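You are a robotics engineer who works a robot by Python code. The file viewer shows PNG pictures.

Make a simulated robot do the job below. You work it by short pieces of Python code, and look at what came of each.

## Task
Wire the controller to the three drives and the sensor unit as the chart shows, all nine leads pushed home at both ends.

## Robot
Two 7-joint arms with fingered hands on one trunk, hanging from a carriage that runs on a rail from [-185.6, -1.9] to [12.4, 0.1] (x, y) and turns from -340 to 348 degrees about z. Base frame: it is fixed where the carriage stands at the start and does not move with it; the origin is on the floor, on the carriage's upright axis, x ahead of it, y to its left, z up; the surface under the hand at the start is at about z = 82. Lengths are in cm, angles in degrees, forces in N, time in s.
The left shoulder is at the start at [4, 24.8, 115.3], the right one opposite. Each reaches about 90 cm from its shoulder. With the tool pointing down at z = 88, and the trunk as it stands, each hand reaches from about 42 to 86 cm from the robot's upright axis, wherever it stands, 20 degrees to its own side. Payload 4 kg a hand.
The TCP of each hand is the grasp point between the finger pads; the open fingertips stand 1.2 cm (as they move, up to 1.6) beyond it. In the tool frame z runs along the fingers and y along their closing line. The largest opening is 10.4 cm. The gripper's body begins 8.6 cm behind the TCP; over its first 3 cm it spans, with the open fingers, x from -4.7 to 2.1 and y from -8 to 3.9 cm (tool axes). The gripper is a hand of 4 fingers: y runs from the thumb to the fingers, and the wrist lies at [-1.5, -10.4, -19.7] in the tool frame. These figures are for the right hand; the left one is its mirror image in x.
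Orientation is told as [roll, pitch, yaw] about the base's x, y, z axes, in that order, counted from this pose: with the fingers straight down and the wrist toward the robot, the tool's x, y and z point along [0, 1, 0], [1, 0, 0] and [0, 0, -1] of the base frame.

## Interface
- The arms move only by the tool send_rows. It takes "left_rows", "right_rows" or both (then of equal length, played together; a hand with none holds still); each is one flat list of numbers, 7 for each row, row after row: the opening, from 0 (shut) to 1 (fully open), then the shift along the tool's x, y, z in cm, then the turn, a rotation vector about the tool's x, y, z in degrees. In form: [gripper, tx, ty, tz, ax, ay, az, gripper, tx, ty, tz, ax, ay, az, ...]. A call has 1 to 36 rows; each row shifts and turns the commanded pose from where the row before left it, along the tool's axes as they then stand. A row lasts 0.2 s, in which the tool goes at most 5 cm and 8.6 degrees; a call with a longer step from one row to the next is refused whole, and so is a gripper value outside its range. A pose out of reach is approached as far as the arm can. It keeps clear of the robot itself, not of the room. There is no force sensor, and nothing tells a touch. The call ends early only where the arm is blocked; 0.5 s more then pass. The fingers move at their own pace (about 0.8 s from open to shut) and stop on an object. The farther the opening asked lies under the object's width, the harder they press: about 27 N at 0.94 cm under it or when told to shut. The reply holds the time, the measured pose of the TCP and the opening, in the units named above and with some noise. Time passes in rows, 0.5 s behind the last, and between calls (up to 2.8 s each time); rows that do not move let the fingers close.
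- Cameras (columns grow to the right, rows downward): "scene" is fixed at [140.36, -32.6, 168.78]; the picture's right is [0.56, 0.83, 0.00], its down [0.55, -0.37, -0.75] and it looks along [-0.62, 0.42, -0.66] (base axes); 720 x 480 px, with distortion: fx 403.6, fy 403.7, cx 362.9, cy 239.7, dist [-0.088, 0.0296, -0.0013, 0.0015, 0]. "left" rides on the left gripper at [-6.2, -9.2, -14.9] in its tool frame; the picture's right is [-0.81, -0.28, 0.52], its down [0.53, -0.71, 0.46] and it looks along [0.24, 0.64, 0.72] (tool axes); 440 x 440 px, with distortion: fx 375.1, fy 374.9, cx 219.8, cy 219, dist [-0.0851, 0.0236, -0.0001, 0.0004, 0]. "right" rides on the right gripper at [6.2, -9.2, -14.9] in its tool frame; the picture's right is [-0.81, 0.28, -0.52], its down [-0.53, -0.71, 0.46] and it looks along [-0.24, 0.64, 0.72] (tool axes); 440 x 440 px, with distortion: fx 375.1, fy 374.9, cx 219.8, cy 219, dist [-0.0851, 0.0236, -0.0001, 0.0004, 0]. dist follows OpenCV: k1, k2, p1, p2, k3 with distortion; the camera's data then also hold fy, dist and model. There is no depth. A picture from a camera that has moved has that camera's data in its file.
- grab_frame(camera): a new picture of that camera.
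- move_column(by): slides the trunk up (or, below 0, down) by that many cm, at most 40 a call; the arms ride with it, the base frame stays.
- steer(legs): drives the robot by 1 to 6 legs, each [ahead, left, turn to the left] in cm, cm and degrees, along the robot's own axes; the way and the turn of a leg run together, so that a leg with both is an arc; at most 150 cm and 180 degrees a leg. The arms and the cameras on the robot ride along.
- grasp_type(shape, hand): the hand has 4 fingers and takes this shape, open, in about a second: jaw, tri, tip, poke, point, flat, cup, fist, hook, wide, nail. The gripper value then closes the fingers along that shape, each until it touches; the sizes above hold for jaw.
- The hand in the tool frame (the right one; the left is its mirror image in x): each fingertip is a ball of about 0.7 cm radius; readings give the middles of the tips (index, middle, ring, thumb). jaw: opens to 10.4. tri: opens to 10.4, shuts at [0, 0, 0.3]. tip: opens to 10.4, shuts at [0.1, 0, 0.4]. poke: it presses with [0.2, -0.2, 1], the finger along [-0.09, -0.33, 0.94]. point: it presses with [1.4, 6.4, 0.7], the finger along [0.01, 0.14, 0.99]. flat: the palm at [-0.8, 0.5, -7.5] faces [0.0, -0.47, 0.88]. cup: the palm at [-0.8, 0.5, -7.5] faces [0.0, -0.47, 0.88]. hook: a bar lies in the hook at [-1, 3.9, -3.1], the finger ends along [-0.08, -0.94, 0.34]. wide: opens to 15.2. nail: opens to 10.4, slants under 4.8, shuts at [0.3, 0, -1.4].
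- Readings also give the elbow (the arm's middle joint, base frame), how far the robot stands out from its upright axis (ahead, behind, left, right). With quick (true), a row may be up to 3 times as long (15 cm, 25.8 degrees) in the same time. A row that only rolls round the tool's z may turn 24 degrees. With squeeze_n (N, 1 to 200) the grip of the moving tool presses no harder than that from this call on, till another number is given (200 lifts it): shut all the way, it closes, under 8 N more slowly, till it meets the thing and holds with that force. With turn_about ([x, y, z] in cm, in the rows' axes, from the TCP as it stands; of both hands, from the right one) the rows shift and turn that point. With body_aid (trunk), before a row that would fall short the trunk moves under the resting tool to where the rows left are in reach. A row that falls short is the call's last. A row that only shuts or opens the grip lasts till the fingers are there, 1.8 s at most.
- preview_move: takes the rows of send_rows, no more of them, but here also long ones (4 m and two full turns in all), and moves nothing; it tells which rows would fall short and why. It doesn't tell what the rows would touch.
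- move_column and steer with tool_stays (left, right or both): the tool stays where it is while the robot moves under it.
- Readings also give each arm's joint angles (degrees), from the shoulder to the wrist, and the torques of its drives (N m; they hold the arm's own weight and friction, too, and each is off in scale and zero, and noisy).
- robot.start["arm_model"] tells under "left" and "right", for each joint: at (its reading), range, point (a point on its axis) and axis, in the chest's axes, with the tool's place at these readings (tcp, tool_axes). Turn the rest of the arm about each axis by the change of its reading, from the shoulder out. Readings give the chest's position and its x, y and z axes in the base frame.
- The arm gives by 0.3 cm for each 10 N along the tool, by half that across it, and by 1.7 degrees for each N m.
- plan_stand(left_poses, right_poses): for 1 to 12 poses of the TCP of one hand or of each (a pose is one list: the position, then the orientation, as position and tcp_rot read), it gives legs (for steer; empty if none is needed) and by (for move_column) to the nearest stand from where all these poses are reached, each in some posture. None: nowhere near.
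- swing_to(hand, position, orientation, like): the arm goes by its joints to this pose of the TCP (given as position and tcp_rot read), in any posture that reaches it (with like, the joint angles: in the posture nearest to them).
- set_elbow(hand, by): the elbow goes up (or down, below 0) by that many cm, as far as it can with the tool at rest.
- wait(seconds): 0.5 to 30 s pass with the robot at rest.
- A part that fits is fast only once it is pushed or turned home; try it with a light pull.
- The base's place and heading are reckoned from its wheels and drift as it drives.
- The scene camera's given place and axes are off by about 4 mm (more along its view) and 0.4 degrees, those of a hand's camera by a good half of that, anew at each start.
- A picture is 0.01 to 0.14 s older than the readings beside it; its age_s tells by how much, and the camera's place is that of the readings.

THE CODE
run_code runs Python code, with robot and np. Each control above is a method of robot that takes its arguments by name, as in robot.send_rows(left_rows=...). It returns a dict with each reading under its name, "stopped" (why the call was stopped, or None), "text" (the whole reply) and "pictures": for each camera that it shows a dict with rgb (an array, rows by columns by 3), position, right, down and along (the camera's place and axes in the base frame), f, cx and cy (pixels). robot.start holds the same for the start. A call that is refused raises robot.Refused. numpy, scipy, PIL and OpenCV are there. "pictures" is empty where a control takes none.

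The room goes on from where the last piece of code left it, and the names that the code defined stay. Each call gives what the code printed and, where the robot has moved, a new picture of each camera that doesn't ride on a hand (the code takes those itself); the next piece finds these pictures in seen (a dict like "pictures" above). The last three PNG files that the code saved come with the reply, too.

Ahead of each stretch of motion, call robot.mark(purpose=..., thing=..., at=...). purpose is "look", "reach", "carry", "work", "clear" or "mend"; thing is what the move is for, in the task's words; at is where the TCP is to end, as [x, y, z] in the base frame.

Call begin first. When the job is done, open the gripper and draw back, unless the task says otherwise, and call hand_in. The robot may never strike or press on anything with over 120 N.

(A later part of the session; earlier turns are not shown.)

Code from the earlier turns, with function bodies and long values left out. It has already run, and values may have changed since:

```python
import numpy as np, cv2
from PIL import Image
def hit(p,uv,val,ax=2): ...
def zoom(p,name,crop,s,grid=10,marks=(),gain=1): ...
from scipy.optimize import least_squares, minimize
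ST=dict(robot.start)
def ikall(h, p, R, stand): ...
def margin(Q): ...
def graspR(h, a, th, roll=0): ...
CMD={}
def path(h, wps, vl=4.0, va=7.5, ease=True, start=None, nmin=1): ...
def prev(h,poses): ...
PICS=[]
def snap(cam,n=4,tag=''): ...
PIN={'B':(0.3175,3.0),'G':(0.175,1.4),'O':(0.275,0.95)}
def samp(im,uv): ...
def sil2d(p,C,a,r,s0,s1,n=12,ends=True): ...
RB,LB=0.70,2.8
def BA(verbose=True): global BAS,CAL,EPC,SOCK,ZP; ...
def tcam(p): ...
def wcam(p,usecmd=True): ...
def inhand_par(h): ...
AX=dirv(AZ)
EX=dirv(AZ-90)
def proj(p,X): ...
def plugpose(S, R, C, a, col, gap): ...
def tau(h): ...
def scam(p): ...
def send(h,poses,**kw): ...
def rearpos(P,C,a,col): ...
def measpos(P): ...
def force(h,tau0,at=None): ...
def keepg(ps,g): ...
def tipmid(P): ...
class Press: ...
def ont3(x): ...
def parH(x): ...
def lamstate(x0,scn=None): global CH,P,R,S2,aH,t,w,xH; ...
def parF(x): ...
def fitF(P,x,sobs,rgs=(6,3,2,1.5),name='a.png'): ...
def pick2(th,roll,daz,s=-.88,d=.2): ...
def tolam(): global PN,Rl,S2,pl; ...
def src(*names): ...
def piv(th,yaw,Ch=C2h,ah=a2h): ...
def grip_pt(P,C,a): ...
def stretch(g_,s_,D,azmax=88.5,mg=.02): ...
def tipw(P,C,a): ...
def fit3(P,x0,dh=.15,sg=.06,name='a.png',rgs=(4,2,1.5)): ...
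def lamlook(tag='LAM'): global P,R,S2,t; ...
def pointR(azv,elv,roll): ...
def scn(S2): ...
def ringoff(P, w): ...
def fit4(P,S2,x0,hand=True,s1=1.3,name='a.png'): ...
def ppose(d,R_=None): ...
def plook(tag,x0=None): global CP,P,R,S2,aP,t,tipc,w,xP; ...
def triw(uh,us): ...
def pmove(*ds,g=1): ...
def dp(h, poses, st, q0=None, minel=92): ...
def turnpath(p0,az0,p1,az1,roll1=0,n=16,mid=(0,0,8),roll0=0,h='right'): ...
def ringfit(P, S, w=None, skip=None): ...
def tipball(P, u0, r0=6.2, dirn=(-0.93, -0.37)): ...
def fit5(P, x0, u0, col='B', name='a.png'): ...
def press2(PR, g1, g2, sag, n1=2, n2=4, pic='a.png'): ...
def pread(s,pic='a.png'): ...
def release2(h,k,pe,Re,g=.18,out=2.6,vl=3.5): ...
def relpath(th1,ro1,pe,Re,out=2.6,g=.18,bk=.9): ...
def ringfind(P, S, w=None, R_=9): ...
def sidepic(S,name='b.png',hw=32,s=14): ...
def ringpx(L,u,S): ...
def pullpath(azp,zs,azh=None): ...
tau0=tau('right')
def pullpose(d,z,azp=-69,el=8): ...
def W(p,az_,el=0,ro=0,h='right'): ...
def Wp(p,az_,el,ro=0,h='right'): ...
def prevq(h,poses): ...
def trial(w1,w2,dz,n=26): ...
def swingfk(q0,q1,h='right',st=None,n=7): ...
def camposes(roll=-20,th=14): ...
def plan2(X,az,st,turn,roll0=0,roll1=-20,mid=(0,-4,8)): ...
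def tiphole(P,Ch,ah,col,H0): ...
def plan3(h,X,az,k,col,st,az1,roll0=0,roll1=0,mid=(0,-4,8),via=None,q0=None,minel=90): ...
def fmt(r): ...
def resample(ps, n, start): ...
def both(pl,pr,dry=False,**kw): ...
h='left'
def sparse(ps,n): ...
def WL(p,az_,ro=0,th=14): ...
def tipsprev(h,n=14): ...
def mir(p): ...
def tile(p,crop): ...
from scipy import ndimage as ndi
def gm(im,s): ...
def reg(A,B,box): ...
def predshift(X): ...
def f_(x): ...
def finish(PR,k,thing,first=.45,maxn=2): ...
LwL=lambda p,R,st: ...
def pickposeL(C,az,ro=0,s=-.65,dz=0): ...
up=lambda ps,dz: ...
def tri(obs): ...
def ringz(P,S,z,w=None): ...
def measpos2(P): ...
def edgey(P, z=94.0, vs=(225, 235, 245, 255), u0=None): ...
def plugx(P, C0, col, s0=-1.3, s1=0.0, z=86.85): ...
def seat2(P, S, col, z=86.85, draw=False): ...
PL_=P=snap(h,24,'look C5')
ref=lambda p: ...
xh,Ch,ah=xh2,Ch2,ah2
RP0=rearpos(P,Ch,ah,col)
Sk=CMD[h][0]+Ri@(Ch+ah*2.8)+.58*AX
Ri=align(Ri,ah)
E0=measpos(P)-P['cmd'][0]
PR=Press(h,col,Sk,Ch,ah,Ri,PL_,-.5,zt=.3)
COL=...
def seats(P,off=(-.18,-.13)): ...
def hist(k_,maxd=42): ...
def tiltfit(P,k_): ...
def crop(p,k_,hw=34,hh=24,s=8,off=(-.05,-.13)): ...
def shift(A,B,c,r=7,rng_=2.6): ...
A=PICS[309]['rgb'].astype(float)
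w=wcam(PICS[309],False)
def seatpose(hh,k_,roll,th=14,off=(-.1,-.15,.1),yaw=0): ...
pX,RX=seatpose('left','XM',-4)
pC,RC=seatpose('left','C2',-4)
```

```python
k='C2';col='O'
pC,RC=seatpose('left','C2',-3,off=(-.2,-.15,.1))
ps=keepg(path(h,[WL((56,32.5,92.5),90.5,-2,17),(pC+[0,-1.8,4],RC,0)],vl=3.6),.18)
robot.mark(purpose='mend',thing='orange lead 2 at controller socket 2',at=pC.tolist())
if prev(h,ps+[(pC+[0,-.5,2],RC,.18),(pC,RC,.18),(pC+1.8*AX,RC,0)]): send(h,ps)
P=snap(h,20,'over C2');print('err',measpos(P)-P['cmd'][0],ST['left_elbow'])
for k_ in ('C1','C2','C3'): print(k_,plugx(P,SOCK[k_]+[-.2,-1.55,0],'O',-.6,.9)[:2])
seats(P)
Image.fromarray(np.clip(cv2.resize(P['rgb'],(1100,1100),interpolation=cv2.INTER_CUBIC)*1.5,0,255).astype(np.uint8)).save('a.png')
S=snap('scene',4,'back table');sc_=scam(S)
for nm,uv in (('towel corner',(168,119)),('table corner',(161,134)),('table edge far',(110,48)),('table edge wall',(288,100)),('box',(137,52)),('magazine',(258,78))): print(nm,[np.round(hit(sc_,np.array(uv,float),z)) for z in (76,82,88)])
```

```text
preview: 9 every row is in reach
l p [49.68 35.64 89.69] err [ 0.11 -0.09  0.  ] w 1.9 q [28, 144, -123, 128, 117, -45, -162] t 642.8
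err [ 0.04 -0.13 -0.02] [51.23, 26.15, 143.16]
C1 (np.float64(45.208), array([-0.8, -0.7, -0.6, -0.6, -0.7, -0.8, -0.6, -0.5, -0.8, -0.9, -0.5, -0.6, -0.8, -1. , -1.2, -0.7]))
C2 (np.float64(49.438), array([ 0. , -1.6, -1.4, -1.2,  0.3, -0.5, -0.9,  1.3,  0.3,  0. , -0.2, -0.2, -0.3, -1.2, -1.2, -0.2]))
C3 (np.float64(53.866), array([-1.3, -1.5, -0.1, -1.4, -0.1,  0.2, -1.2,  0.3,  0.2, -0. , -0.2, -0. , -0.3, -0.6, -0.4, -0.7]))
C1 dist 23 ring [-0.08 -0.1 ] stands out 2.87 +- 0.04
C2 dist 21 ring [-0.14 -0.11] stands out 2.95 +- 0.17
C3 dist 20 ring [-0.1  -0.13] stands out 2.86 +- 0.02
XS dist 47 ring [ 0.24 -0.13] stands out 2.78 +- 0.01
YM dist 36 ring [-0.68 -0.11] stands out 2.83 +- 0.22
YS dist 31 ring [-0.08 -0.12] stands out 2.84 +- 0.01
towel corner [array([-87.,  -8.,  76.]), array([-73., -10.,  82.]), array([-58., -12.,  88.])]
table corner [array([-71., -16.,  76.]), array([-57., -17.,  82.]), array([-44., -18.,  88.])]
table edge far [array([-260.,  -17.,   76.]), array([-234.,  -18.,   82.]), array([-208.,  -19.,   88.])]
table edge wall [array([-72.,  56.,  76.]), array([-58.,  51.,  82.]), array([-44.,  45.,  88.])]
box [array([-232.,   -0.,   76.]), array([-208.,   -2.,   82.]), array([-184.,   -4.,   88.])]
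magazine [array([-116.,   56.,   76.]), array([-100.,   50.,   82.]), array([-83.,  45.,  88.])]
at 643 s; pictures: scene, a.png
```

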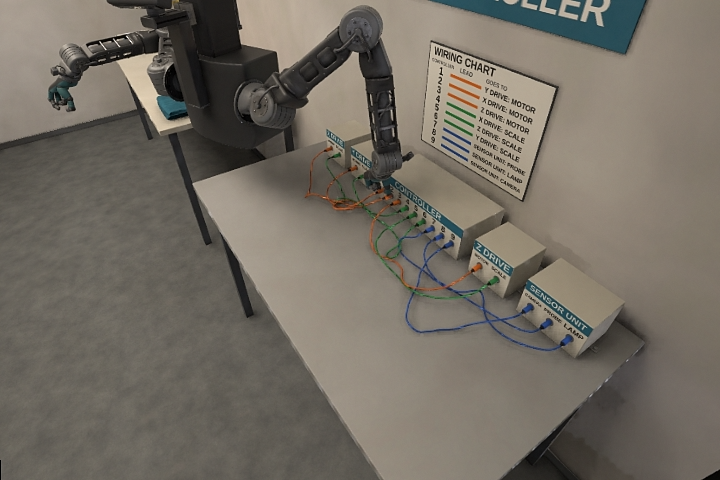

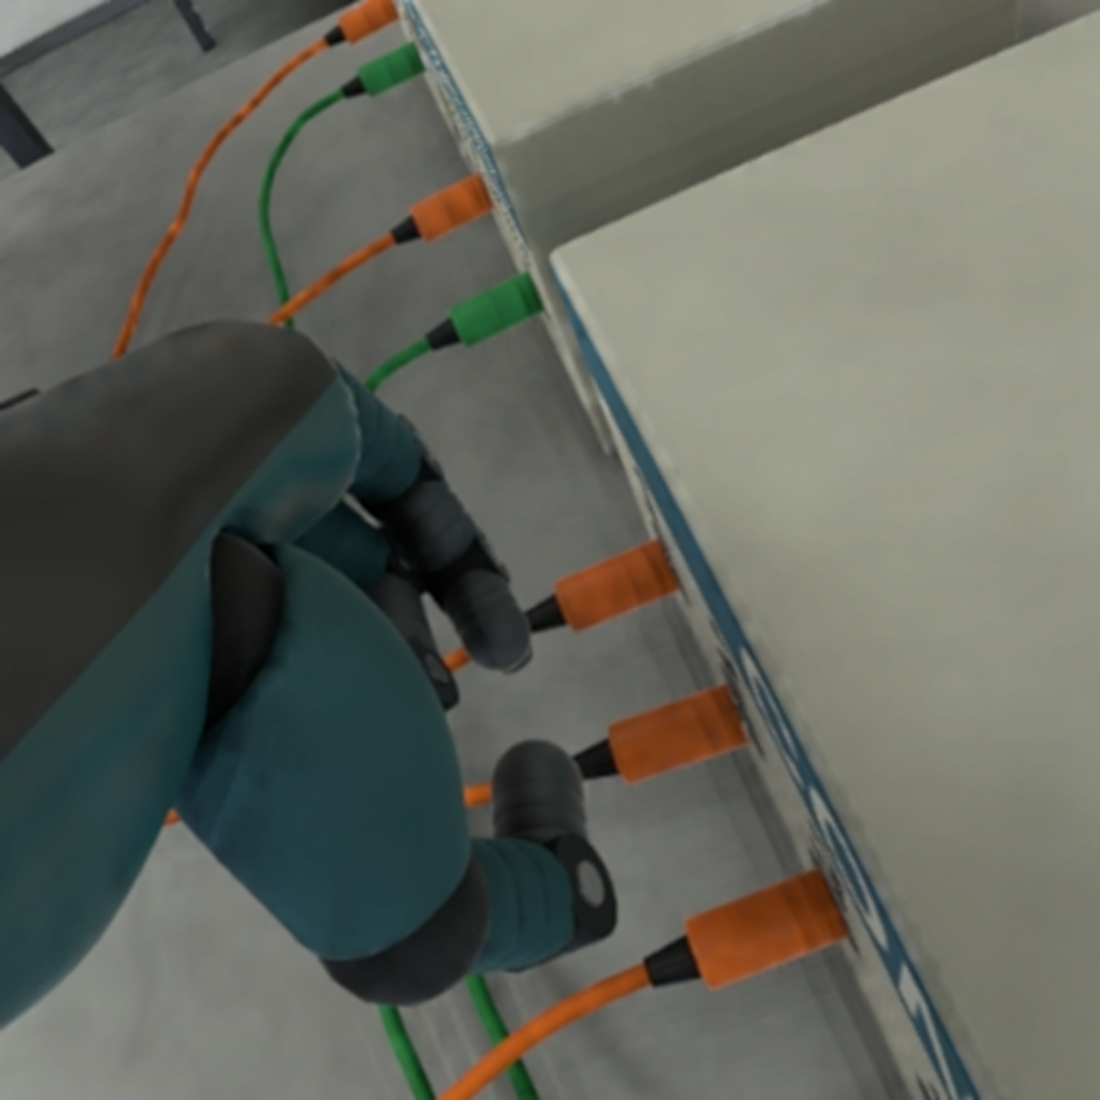

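```python
def regrip(k,Hm,P,roll,g=.18):
    global tau0,RP0,E0,PR,Ch,ah,Ri,Sk,PL_
    col=COL[k];pin=PIN[col][1];PL_=P;E0=measpos(P)-P['cmd'][0];Sk=Hm-E0
    Ch=np.array([-.8,-.03,-1.02]);ah=inhand_par(h)([0,0,0,14,0])[1];Ri=graspR(h,AX,14,roll)
    pC=plugpose(Sk,Ri,Ch,ah,col,-pin+.08)
    ps=keepg(path(h,[(pC+[0,-.3,1.8],Ri,g),(pC,Ri,g)],vl=1.6),g)
    if not prev(h,ps+[(pC+1.9*AX,Ri,0)]): return
    send(h,ps);tau0=tau(h);P1=snap(h,4,'at '+k);E0=(E0+measpos(P1)-P1['cmd'][0])/2
    send(h,[(pC,Ri,0.)],squeeze_n=10);force(h,tau0)
    P2=snap(h,8,'gripped '+k);RP0=rearpos(P2,Ch,ah,col)
    PR=Press(h,col,Sk,Ch,ah,Ri,P,-pin+.08,zt=.38);PR.Sm=Hm;PR.e=PR.lat(P2);print('RP0',RP0,'lateral',PR.e,P2['tips'][[0,3]].ravel())
    Image.fromarray(np.hstack([zoom(p,None,(160,200,280,340),5,gain=2.0,grid=20,marks=list(sil2d(tcam(p),Ch,ah,RB,-LB/2,LB/2)[0])) for p in (P1,P2)])).save('b.png')
regrip('C2',np.array([49.53,39.5,86.85]),P,-3)
```

```text
preview: 5 every row is in reach
l p [49.64 37.57 85.77] err [ 0.1  -0.05  0.09] w 1.81 q [31, 137, -129, 123, 117, -41, -162] t 644.0
l p [49.47 37.45 85.5 ] err [-0.07 -0.17 -0.18] w 0.93 q [32, 136, -129, 122, 117, -41, -162] t 645.1
force [-2.5  2.3 -8.6] RP0 0.019999999999999463 lateral [-0.03  0.   -0.15] [-0.3   0.96 -1.38 -0.3  -1.33 -1.58]
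at 645 s; pictures: scene, b.png
```

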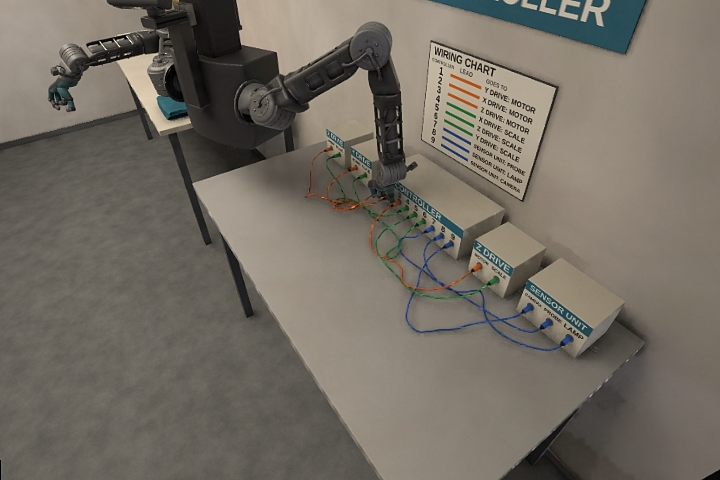

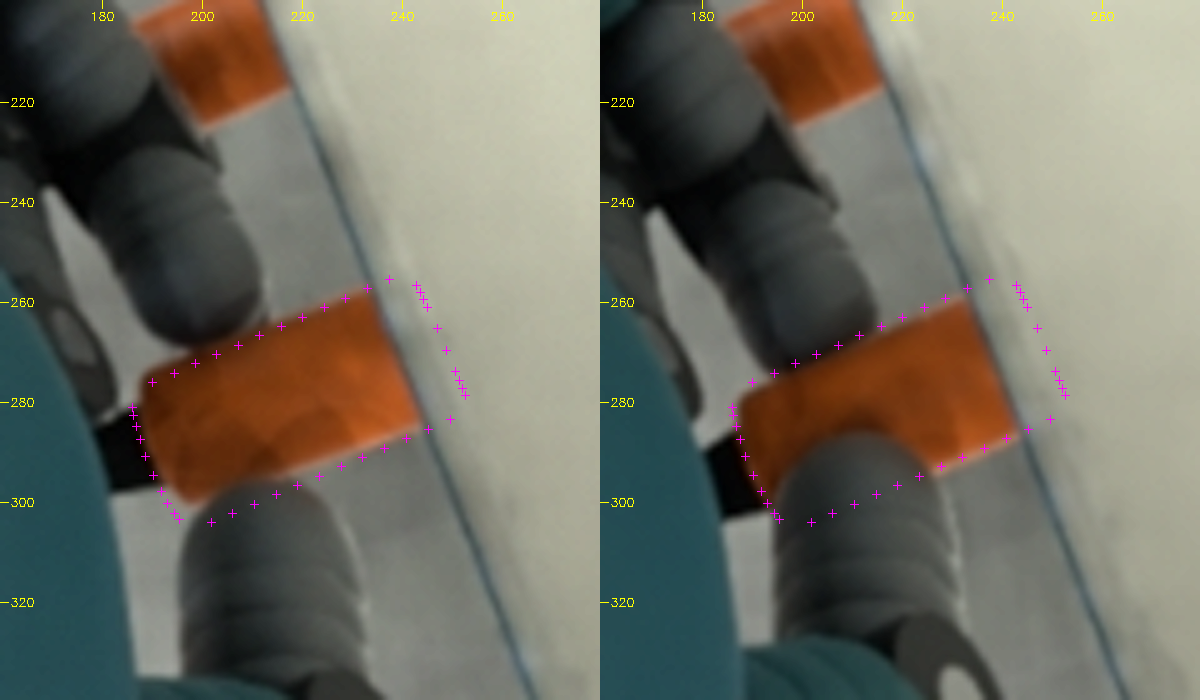

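```python
PR.go(PR.g-1.6,np.array([.06,0,.15]),n=3,sq=200,pic=None);print(PR.F)
P=snap(h,6,'feed');zoom(P,'b.png',(160,200,300,320),7,gain=2.0,grid=20,marks=list(sil2d(tcam(P),PR.Ch-PR.slip*PR.ah,PR.ah,RB,-LB/2,LB/2)[0]));
```

```text
l p [49.72 37.91 85.64] err [ 0.14 -1.31 -0.19] w 0.73 q [33, 137, -130, 121, 118, -41, -164] t 646.3
force [ -2.7 -17.9  -3.1] cmd 2.47 lag -1.17 sh -0.41 -> depth 0.89 of 0.95 lateral [-0.01  0.   -0.15] sep 2.03
-17.91946106353919
at 646 s; pictures: scene, b.png
```

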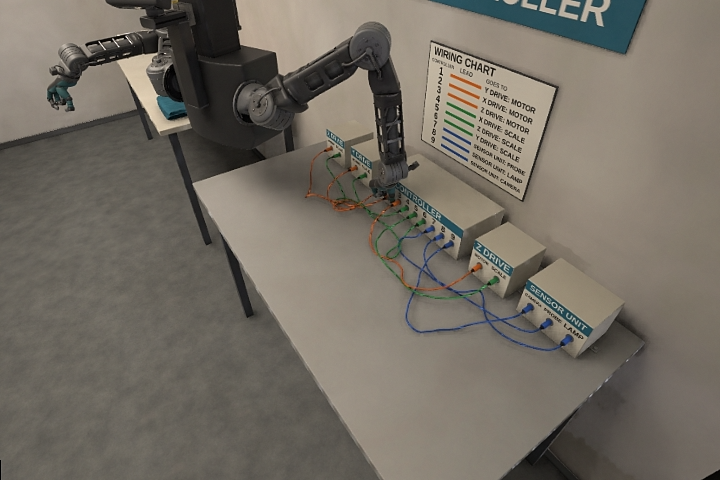

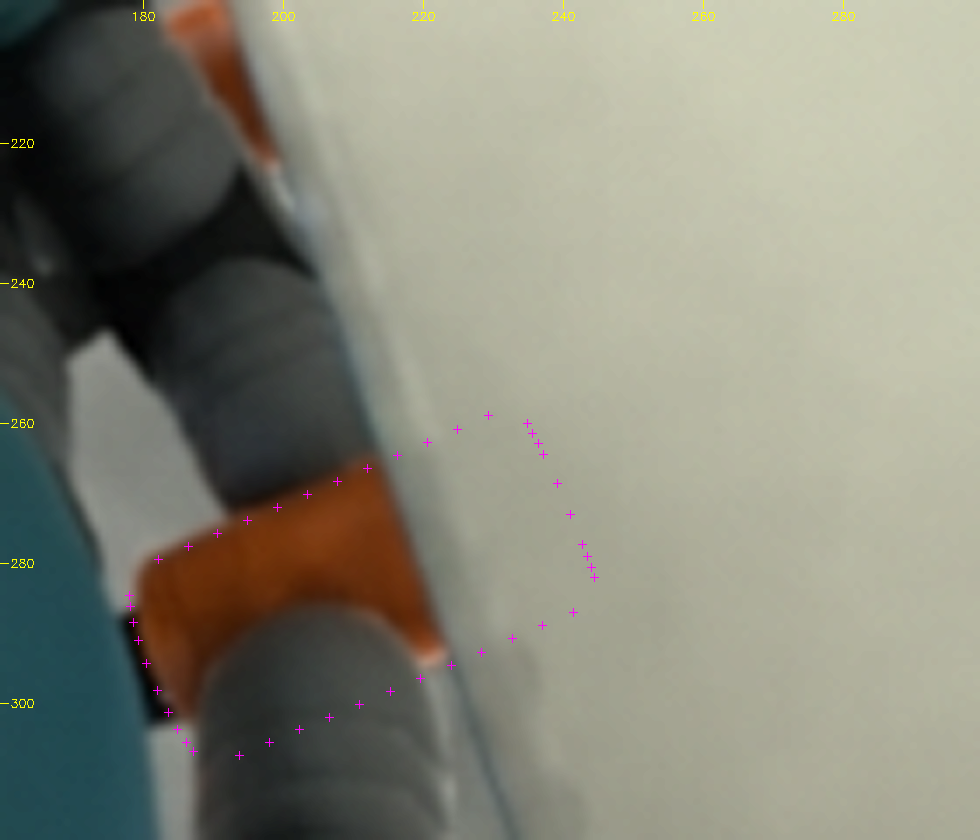

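```python
pr_end=np.array([50.5,32.3,91.0])
ok=release2(h,k,pr_end,graspR(h,AX,20),g=.17);print(ok)
if ok:
    P=snap(h,24,'after C2');seats(P)
    for k_ in ('C1','C2','C3'): print(k_,tiltfit(P,k_))
    Image.fromarray(np.hstack([crop(P,k_,s=7) for k_ in ('C1','C2','C3')])).save('b.png')
    Image.fromarray(np.clip(cv2.resize(P['rgb'],(880,880),interpolation=cv2.INTER_CUBIC)*1.5,0,255).astype(np.uint8)).save('a.png');print(ST['left_elbow'],ST['stands out'],ST['right_position'],ST['right_elbow'])
```

```text
preview: 7 every row is in reach
l p [50.76 32.21 90.83] err [ 0.26 -0.09 -0.17] w 1.84 q [22, 141, -112, 132, 117, -50, -150] t 648.2
True
C1 dist 26 ring [-0.02 -0.09] stands out 2.96 +- 0.02
C2 dist 24 ring [-0.05 -0.09] stands out 2.92 +- 0.01
C3 dist 22 ring [-0.05 -0.09] stands out 2.98 +- 0.14
XM dist 55 ring [ 0.61 -0.07] stands out 2.83 +- 0.02
XS dist 49 ring [ 0.22 -0.07] stands out 2.85 +- 0.01
YM dist 39 ring [ 0.14 -0.08] stands out 2.85 +- 0.02
YS dist 34 ring [ 0.06 -0.09] stands out 2.88 +- 0.02
C1 gap 0.13 tilt -0.3 off -0.04 n 44 mad 0.29 mean -0.11
C2 gap 0.06 tilt 0.9 off 0.02 n 43 mad 0.32 mean -0.05
C3 gap 0.08 tilt -5.3 off 0.01 n 38 mad 0.20 mean -0.10
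[53.65, 23.53, 143.29] [27.8, 23.1, 61.0, 71.6] [-37.87, -49.0, 108.98] [-40.13, -3.38, 126.09]
at 648 s; pictures: scene, b.png, a.png
```

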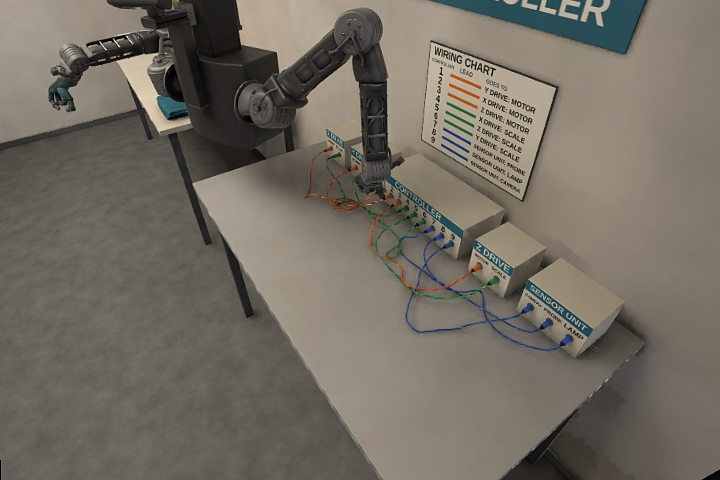

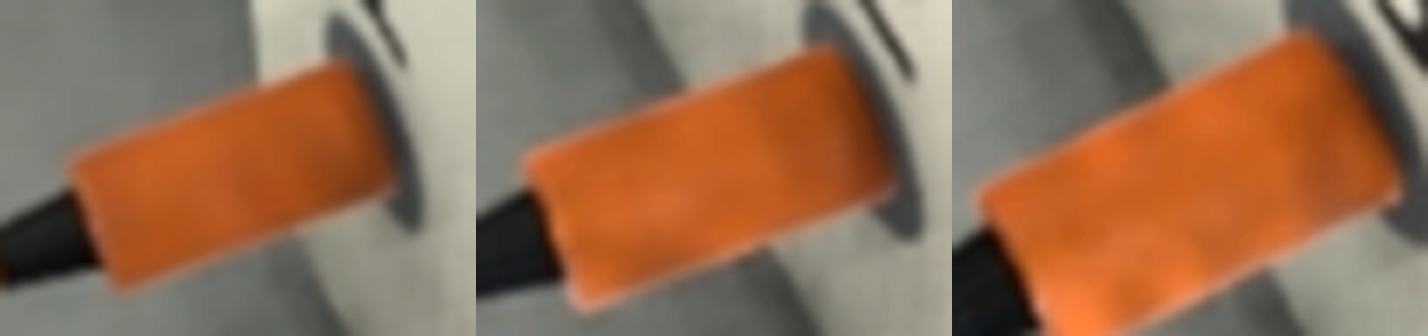

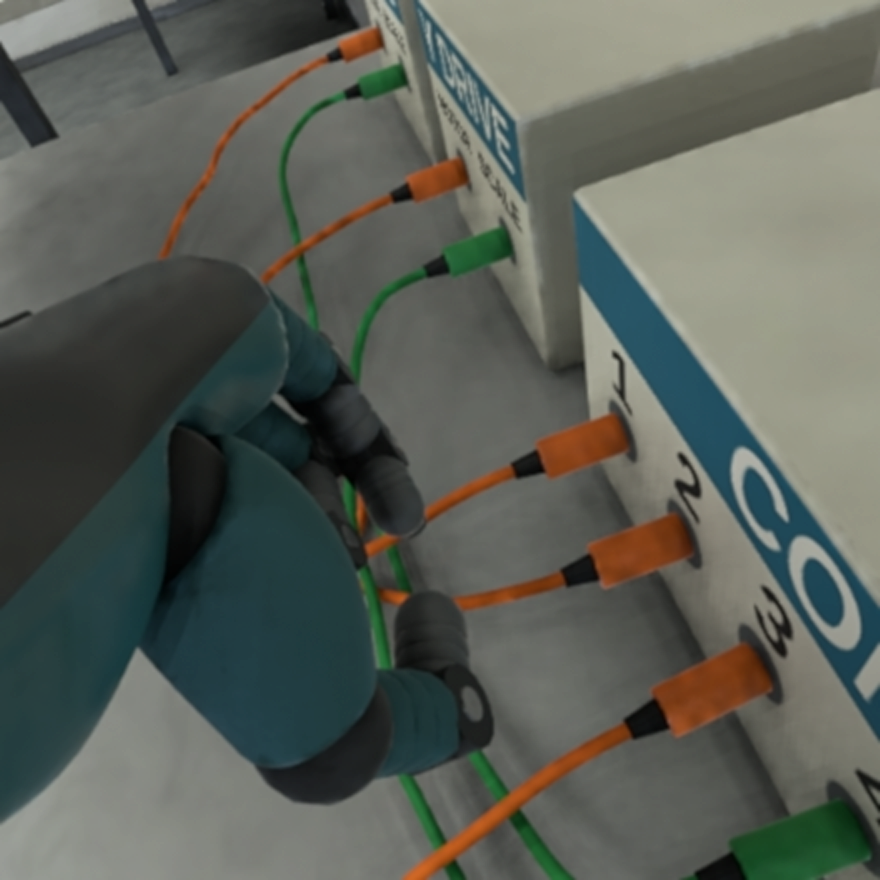

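```python
idx=[i for i,p in enumerate(PICS) if p['cam']=='left' and p['tag'] in('over C2','at C2','gripped C2')]+[len(PICS)-2]
print([(i,PICS[i]['tag']) for i in idx])
ims=[]
for i in idx[1:]:
    p=PICS[i];w=wcam(p,False);H=np.array([53.86,39.54,86.85])
    ims.append(zoom(p,None,(170,290,300,440),3.6,gain=2.2,grid=0,marks=list(sil2d(w,H-1.48*AX,AX,RB,-LB/2,LB/2)[0])))
c5=[i for i,p in enumerate(PICS) if p['cam']=='left' and p['tag']=='feed' and abs(p['cmd'][0][0]-62.4)<.5]
for i in (c5[1],c5[3],c5[-1]):
    p=PICS[i];w=wcam(p,False);H=np.array([66.8,39.65,86.85])
    ims.append(zoom(p,None,(170,290,300,440),3.6,gain=2.2,grid=0,marks=list(sil2d(w,H-1.48*AX,AX,RB,-LB/2,LB/2)[0])))
Image.fromarray(np.vstack([np.hstack(ims[:3]),np.hstack(ims[3:6])])).save('a.png')
```

```text
[(430, 'over C2'), (432, 'at C2'), (433, 'gripped C2'), (435, 'feed')]
at 648 s; pictures: a.png
```

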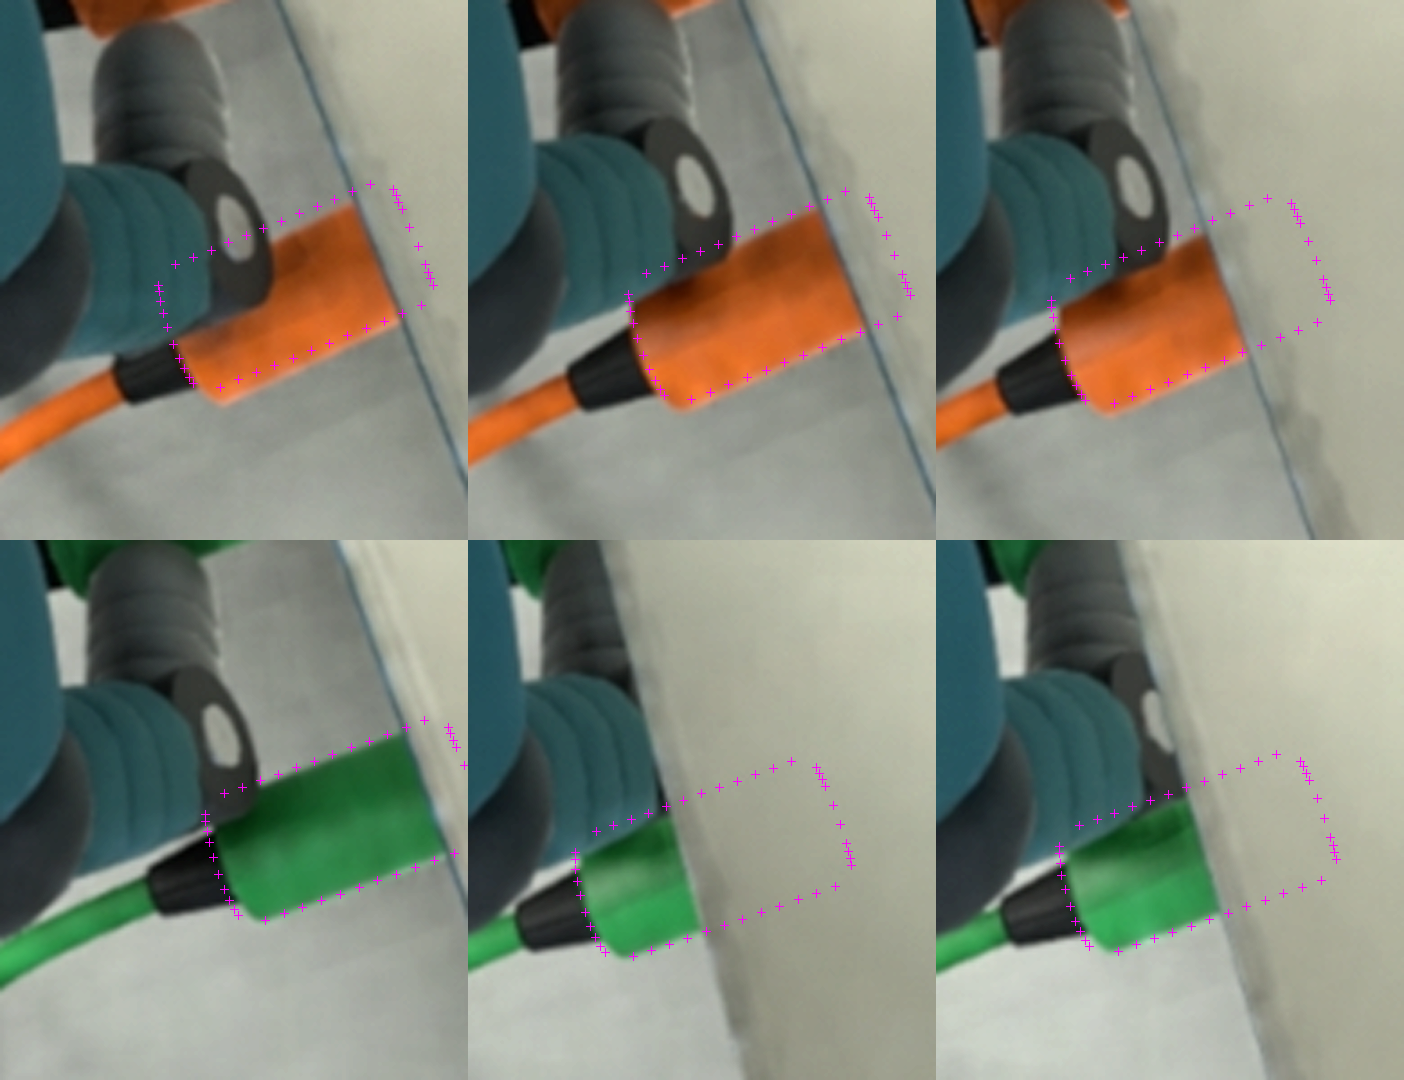

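```python
k='C3';col='O';pin=.95;g=.15
Sk=np.array([53.81,39.67,86.87]);Hm=np.array([53.85,39.54,86.85]);E0=Hm-Sk
Ch=np.array([-.8,-.03,-.97]);ah=inhand_par(h)([0,0,0,14,0])[1];Ri=graspR(h,AX,14,-6)
pC=plugpose(Sk,Ri,Ch,ah,col,-pin+.06)
ps=keepg(path(h,[(pC+[0,-1.6,3.6],Ri,g),(pC+[0,-.2,1.6],Ri,g),(pC,Ri,g)],vl=1.8),g)
robot.mark(purpose='mend',thing='orange lead 3 at controller socket 3',at=pC.tolist())
if prev(h,ps+[(pC+1.9*AX,Ri,0)]):
    send(h,ps);tau0=tau(h);P1=snap(h,8,'at C3');w=wcam(P1,False)
    mk=list(sil2d(tcam(P1),Ch,ah,RB,-LB/2,LB/2)[0])
    for dx_ in (-4.32,4.32): mk+=[tuple(u)+((0,255,255),) for u in sil2d(w,Hm+dx_*EX-1.48*AX,AX,RB,-LB/2,LB/2)[0]]
    zoom(P1,'b.png',(160,170,310,420),4,gain=2.1,grid=20,marks=mk);print(measpos(P1)-P1['cmd'][0],tipmid(P1)-Hm)
```

```text
preview: 8 every row is in reach
l p [54.21 37.39 85.9 ] err [ 0.29 -0.28  0.16] w 1.55 q [33, 137, -125, 119, 119, -44, -163] t 650.1
[ 0.24 -0.25  0.17] [ 0.1  -2.21  0.55]
at 650 s; pictures: scene, b.png
```

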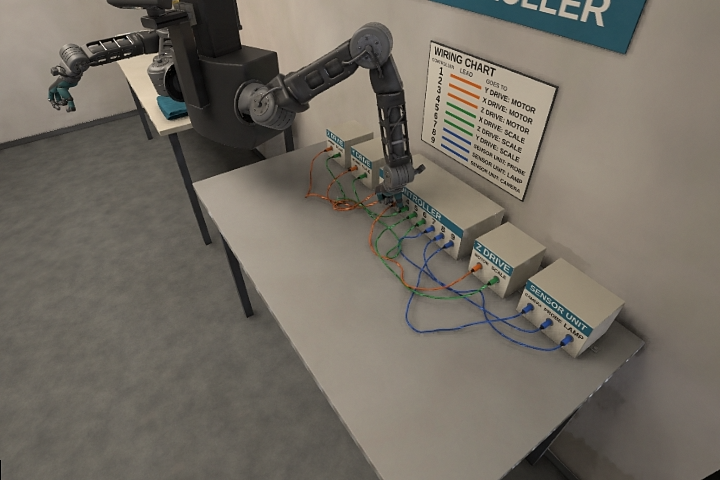

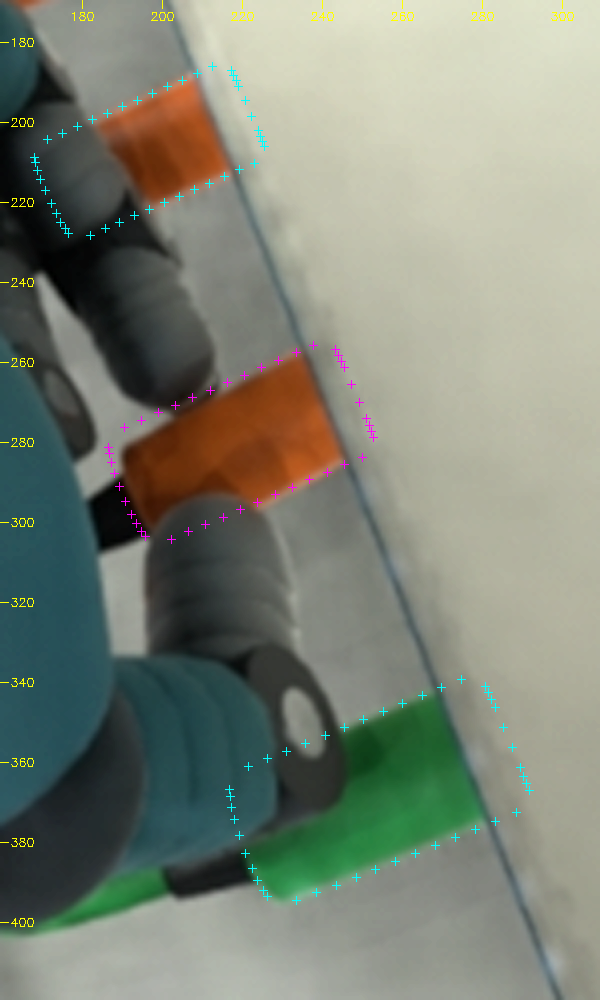

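```python
send(h,[(pC+[-.05,0,0],Ri,0.)],squeeze_n=200);force(h,tau0)
P2=snap(h,8,'gripped C3');RP0=rearpos(P2,Ch,ah,col)
PR=Press(h,col,Sk,Ch,ah,Ri,P1,-pin+.06,zt=.38);PR.Sm=Hm;PR.o=np.array([-.05,0,0]);PR.e=PR.lat(P2);print('RP0',RP0,'lateral',PR.e,P2['tips'][[0,3]].ravel())
PR.go(PR.g-1.6,np.clip(-PR.e*.5,-.1,.1)+np.array([.05,0,.14]),n=3,pic=None);print(PR.F)
P=snap(h,6,'feed');w=wcam(P,False);mk=[]
for dx_ in (-4.32,0,4.32): mk+=[tuple(u)+((0,255,255),) for u in sil2d(w,Hm+dx_*EX-1.48*AX,AX,RB,-LB/2,LB/2)[0]]
zoom(P,'b.png',(160,170,310,420),4,gain=2.1,grid=20,marks=mk);
```

```text
l p [54.1  37.49 85.66] err [ 0.23 -0.18 -0.08] w 0.79 q [33, 137, -125, 118, 119, -44, -163] t 651.2
force [-1.6  0.8 -4.3] RP0 0.10999999999999954 lateral [ 0.06  0.   -0.07] [-0.34  1.15 -1.41 -0.33 -1.3  -1.45]
l p [53.93 37.97 85.74] err [ 0.06 -1.3  -0.17] w 0.73 q [34, 137, -126, 117, 120, -44, -165] t 652.1
force [ -0.3 -19.3   0.9] cmd 2.49 lag -1.20 sh -0.40 -> depth 0.89 of 0.95 lateral [-0.05  0.   -0.04] sep 2.22
-19.32073639087908
at 652 s; pictures: scene, b.png
```

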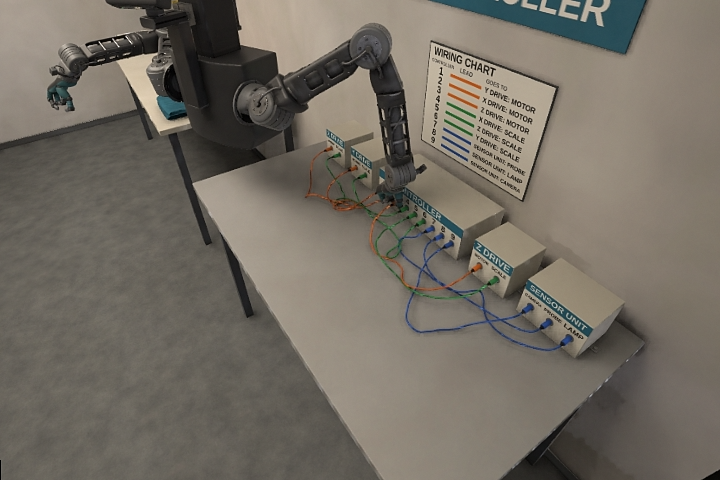

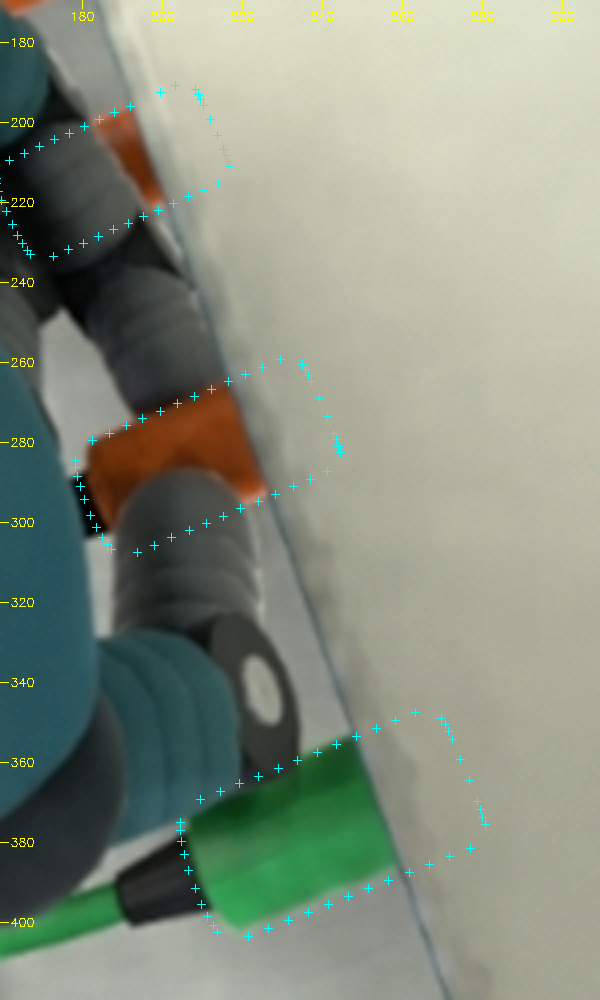

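```python
ok=release2(h,k,np.array([54.5,32.0,91.3]),graspR(h,AX,20,-2),g=.15);print(ok)
if ok:
    P=snap(h,24,'after C3b');seats(P)
    for k_ in ('C1','C2','C3','C4'): print(k_,tiltfit(P,k_))
    Image.fromarray(np.hstack([crop(P,k_,s=5) for k_ in ('C1','C2','C3','C4')])).save('b.png')
    Image.fromarray(np.clip(cv2.resize(P['rgb'],(880,880),interpolation=cv2.INTER_CUBIC)*1.5,0,255).astype(np.uint8)).save('a.png');print(ST['left_elbow'],ST['stands out'],ST['right_position'],ST['right_elbow'])
    S=snap('scene',8,'back');zoom(S,'c.png',(30,0,330,200),4,gain=1.3,grid=20)
```

```text
preview: 7 every row is in reach
l p [54.77 31.93 91.3 ] err [ 0.27 -0.07  0.  ] w 1.56 q [23, 141, -108, 127, 120, -54, -151] t 653.9
True
C1 dist 28 ring [-0.06 -0.16] stands out 2.98 +- 0.02
C2 dist 26 ring [-0.1  -0.16] stands out 2.97 +- 0.03
C3 dist 24 ring [-0.12 -0.15] stands out 2.88 +- 0.02
C4 dist 23 ring [-0.16 -0.14] stands out 2.93 +- 0.02
XS dist 53 ring [ 0.08 -0.19] stands out 2.88 +- 0.01
YM dist 42 ring [ 0.11 -0.19] stands out 2.84 +- 0.02
YS dist 37 ring [ 0.05 -0.19] stands out 2.86 +- 0.02
C1 gap 0.13 tilt -0.9 off -0.03 n 44 mad 0.36 mean -0.15
C2 gap 0.14 tilt 0.9 off -0.08 n 44 mad 0.31 mean -0.04
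C3 gap 0.08 tilt -0.8 off -0.01 n 44 mad 0.39 mean 0.05
C4 gap 0.12 tilt -2.4 off -0.02 n 44 mad 0.68 mean -0.02
[53.58, 23.67, 143.19] [27.8, 23.1, 64.1, 71.6] [-37.78, -49.04, 109.02] [-40.32, -3.59, 126.24]
at 654 s; pictures: scene, b.png, a.png, c.png
```

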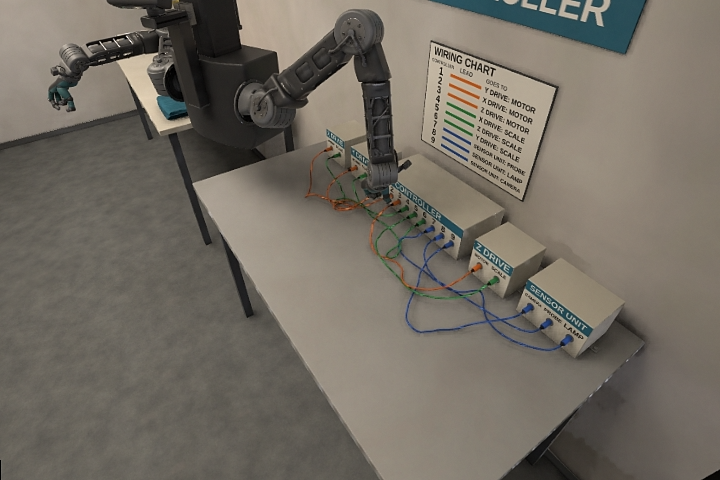

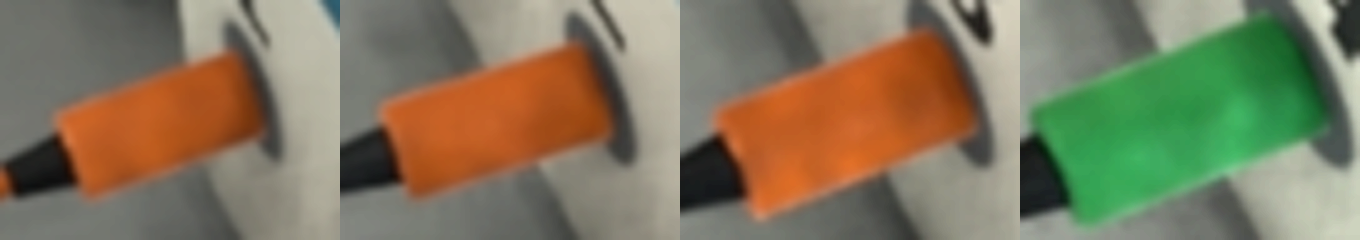

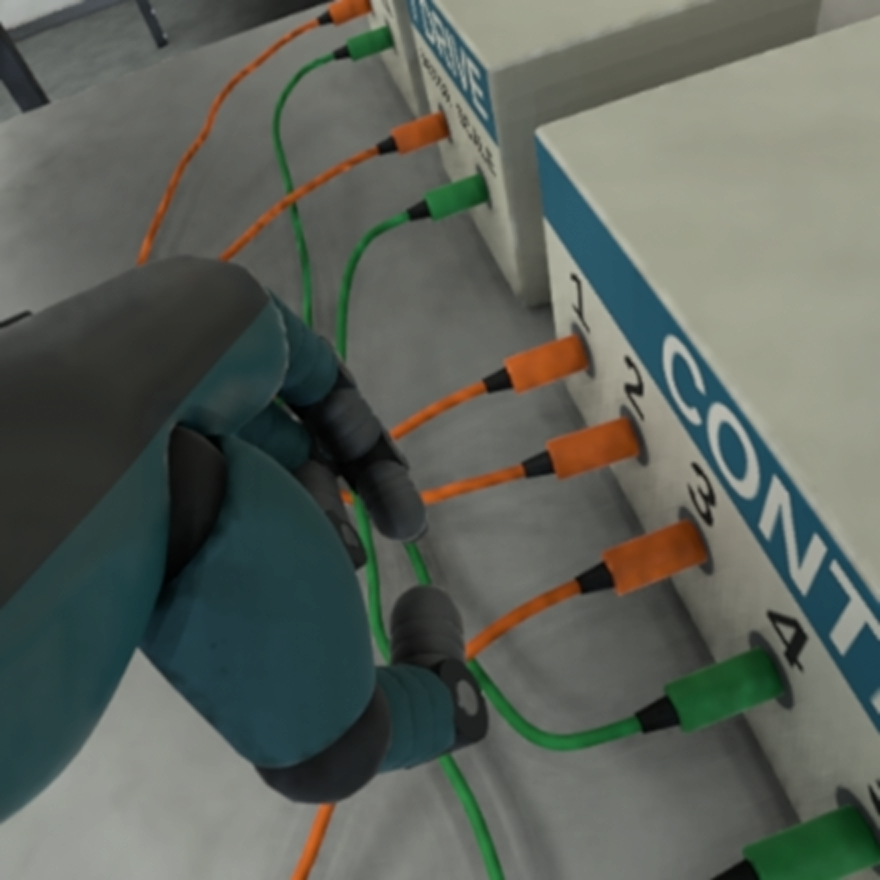

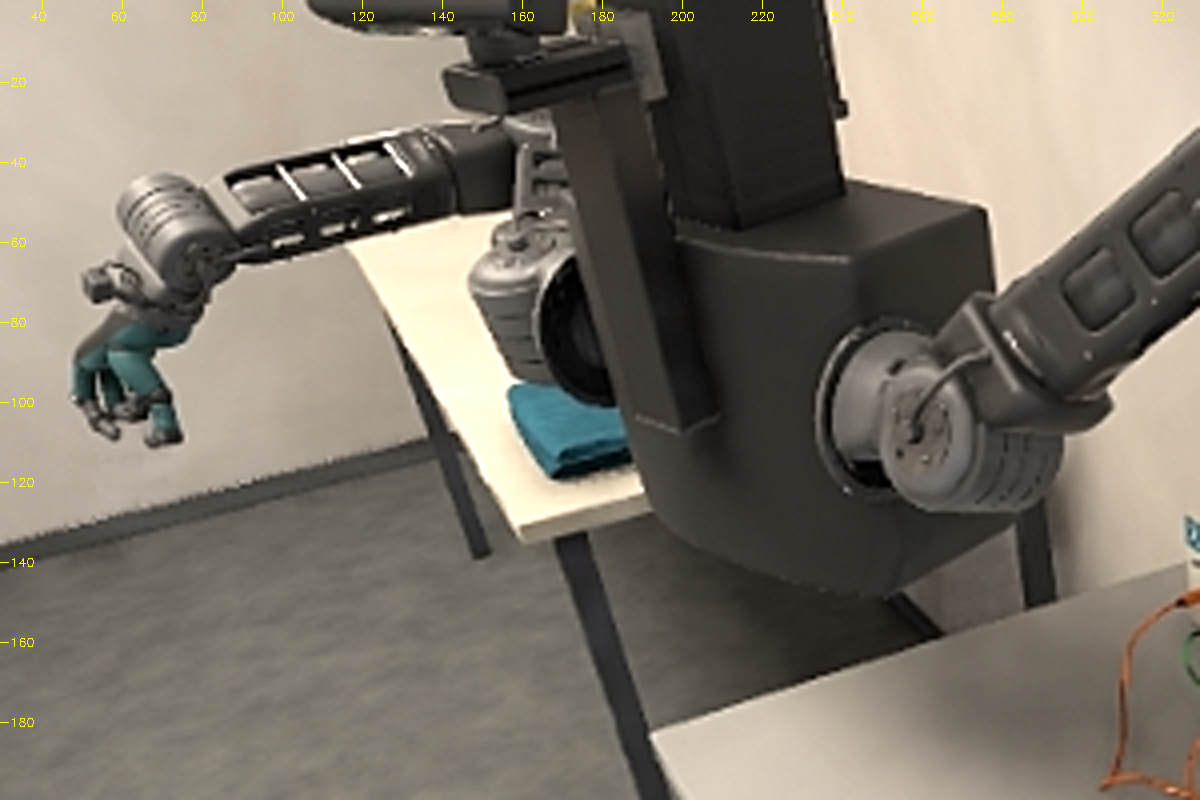

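```python
def gapfit(P,k_):
    H,pr_,sd,mad=seat2(P,SOCK[k_]+[-.12,-.13,.1],COL[k_]);w=wcam(P,False);v=w['position']-H;v-=(v@AX)*AX;v/=np.linalg.norm(v);lat=np.cross(AX,v)
    im=ndi.gaussian_filter(P['rgb'].astype(float),(.3,.3,0));ss=np.arange(-.6,.6,.005);F=[];Rr=[]
    ch={'O':lambda c:c[:,0]-c[:,2],'G':lambda c:c[:,1]-(c[:,0]+c[:,2])/2,'B':lambda c:c[:,2]-c[:,0]}[COL[k_]]
    for a in np.radians(np.arange(-45,46,9)):
        d=.7*(np.cos(a)*v+np.sin(a)*lat)
        for out,base,sg in ((F,0,1),(Rr,-2.8,-1)):
            c=samp(im,proj(w,H+d+(base+sg*ss)[:,None]*AX));f=ch(c)
            if out is F: f=f/(c.sum(1)+10)
            hi,lo=np.median(f[40:75]),np.median(f[-40:]);j=np.where(f[60:]<(hi+lo)/2)[0]
            if len(j): out.append(base+sg*ss[60+j[0]])
    return -np.median(F),-np.median(Rr)-2.8
for i in (306,370,429,436,len(PICS)-2):
    p=PICS[i];o=[]
    for k_ in ('C1','C2','C3','C4','C5','C6'):
        if (k_=='C3' and i<370) or (k_=='C5' and i!=429) or (k_=='C6' and i not in(306,429)): continue
        try: o.append('%s %.2f/%.2f'%(k_,*gapfit(p,k_)))
        except Exception as e: pass
    print(i,p['tag'],' | '.join(o))
for i,ks in ((89,('XM','XS')),(328,('XM','XS')),(290,('YM','YS')),(415,('ZM','ZS','C9','C8','C7')),(348,('CAM','PRO','LAM'))):
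    print(i,PICS[i]['tag'],' | '.join('%s %.2f/%.2f'%(k_,*gapfit(PICS[i],k_)) for k_ in ks))
```

```text
306 C1 done C1 0.06/0.13 | C2 0.08/0.16 | C4 0.06/0.09 | C6 0.08/0.12
370 after C3 C1 0.07/0.14 | C2 0.15/0.25 | C3 0.03/0.09 | C4 0.06/0.14
429 after C5 C1 0.07/0.13 | C2 0.14/0.24 | C3 0.04/0.14 | C4 0.08/0.17 | C5 0.05/0.12 | C6 0.06/0.16
436 after C2 C1 0.11/0.17 | C2 0.07/0.12 | C3 0.12/0.20 | C4 0.06/0.15
441 after C3b C1 0.11/0.19 | C2 0.12/0.18 | C3 0.03/0.08 | C4 0.06/0.13
89 XM done XM 0.08/0.17 | XS 0.06/0.12
328 side XM 0.09/0.24 | XS 0.04/0.13
290 YM done YM 0.06/0.12 | YS 0.07/0.13
415 after ZM ZM 0.05/0.14 | ZS 0.02/0.10 | C9 0.02/0.10 | C8 0.03/0.11 | C7 0.02/0.08
348 after CAM CAM 0.03/0.10 | PRO 0.02/0.08 | LAM 0.01/0.06
at 654 s; pictures: none, as the robot has not moved
```

```python
def repress(k_,Hm_,roll,end,g=.15,dry=False,err=(.15,-.17,.05)):
    global tau0,RP0,E0,PR,Ch,ah,Ri,Sk,k,col,P,P1
    k=k_;col=COL[k];pin=PIN[col][1];Hm=np.array(Hm_);Sk=Hm-np.array(err);E0=np.array(err)
    Ch=np.array([-.8,-.03,-.97]);ah=inhand_par(h)([0,0,0,14,0])[1];Ri=graspR(h,AX,14,roll)
    pC=plugpose(Sk,Ri,Ch,ah,col,-pin+.06)
    ps=keepg(path(h,[(pC+[0,-1.6,3.4],Ri,g),(pC+[0,-.2,1.6],Ri,g),(pC,Ri,g)],vl=2.0),g)
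    ok=prev(h,ps+[(pC+1.9*AX,Ri,0),(pC+[0,-.4,2.8],Ri,g),(np.array(end,float),graspR(h,AX,20,-2),g)])
    if dry or not ok: return False
    robot.mark(purpose='mend',thing='lead at '+k,at=pC.tolist())
    send(h,ps);tau0=tau(h);P1=snap(h,6,'at '+k);e=tipmid(P1)-Hm;print('tips from hole',e)
    if abs(e[0]+.04)>.35 or abs(e[2]-.45)>.35: return False
    send(h,[(pC,Ri,0.)],squeeze_n=200)
    P2=snap(h,6,'gripped '+k);RP0=rearpos(P2,Ch,ah,col)
    PR=Press(h,col,Sk,Ch,ah,Ri,P1,-pin+.06,zt=.38);PR.Sm=Hm;PR.e=PR.lat(P2);print('lateral',PR.e)
    PR.go(PR.g-1.55,np.array([err[0]-.04,0,.2+err[2]]),n=3,pic=None);print(PR.F)
    if abs(PR.e[0])>.25 or abs(PR.e[2])>.25 or PR.F>-13: return False
    release2(h,k,np.array(end,float),graspR(h,AX,20,-2),g=g)
    P=snap(h,24,'after '+k);return True
print(repress('C2',(49.53,39.5,86.85),-6,(50.0,32.6,90.6),dry=True))
print(prevq(h,[(seatpose(h,'C1',-9,off=(-.3,0,.1))[0]+d,seatpose(h,'C1',-9)[1],.15) for d in ([0,-1.6,3.4],[0,0,0],[0,1.9,0],[0,-.4,2.8],[0,-5,5])]))
if repress('C2',(49.53,39.5,86.85),-6,(50.0,32.6,90.6)):
    print(' | '.join('%s %.2f/%.2f'%(k_,*gapfit(P,k_)) for k_ in ('C1','C2','C3')));[print(k_,tiltfit(P,k_)) for k_ in ('C1','C2','C3')]
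    Image.fromarray(np.hstack([crop(P,k_,s=6) for k_ in ('C1','C2','C3')])).save('b.png')
```

```text
preview: 10 every row is in reach
False
ok
preview: 10 every row is in reach
l p [49.69 37.51 85.84] err [ 0.2  -0.16  0.17] w 1.51 q [31, 138, -129, 124, 115, -38, -161] t 655.8
tips from hole [ 0.02 -2.08  0.47]
l p [49.74 37.59 85.58] err [ 0.25 -0.08 -0.09] w 1.0 q [31, 137, -130, 124, 115, -38, -161] t 657.0
lateral [ 0.01  0.   -0.16]
l p [49.9  37.98 85.65] err [ 0.32 -1.24 -0.27] w 0.95 q [33, 138, -131, 122, 116, -38, -163] t 658.1
force [  2.  -18.2   0.1] cmd 2.44 lag -1.08 sh -0.38 -> depth 0.98 of 0.95 lateral [-0.03  0.    0.06] sep 2.28
-18.24465484632904
preview: 7 every row is in reach
l p [49.87 32.34 90.69] err [-0.13 -0.26  0.09] w 1.51 q [21, 141, -114, 133, 115, -46, -149] t 659.9
C1 0.14/0.23 | C2 0.05/0.12 | C3 0.07/0.17
C1 gap 0.16 tilt -0.1 off 0.00 n 44 mad 0.34 mean -0.12
C2 gap 0.12 tilt 1.6 off 0.02 n 44 mad 0.18 mean 0.06
C3 gap 0.17 tilt -2.6 off -0.02 n 34 mad 0.29 mean -0.14
at 660 s; pictures: scene, b.png
```

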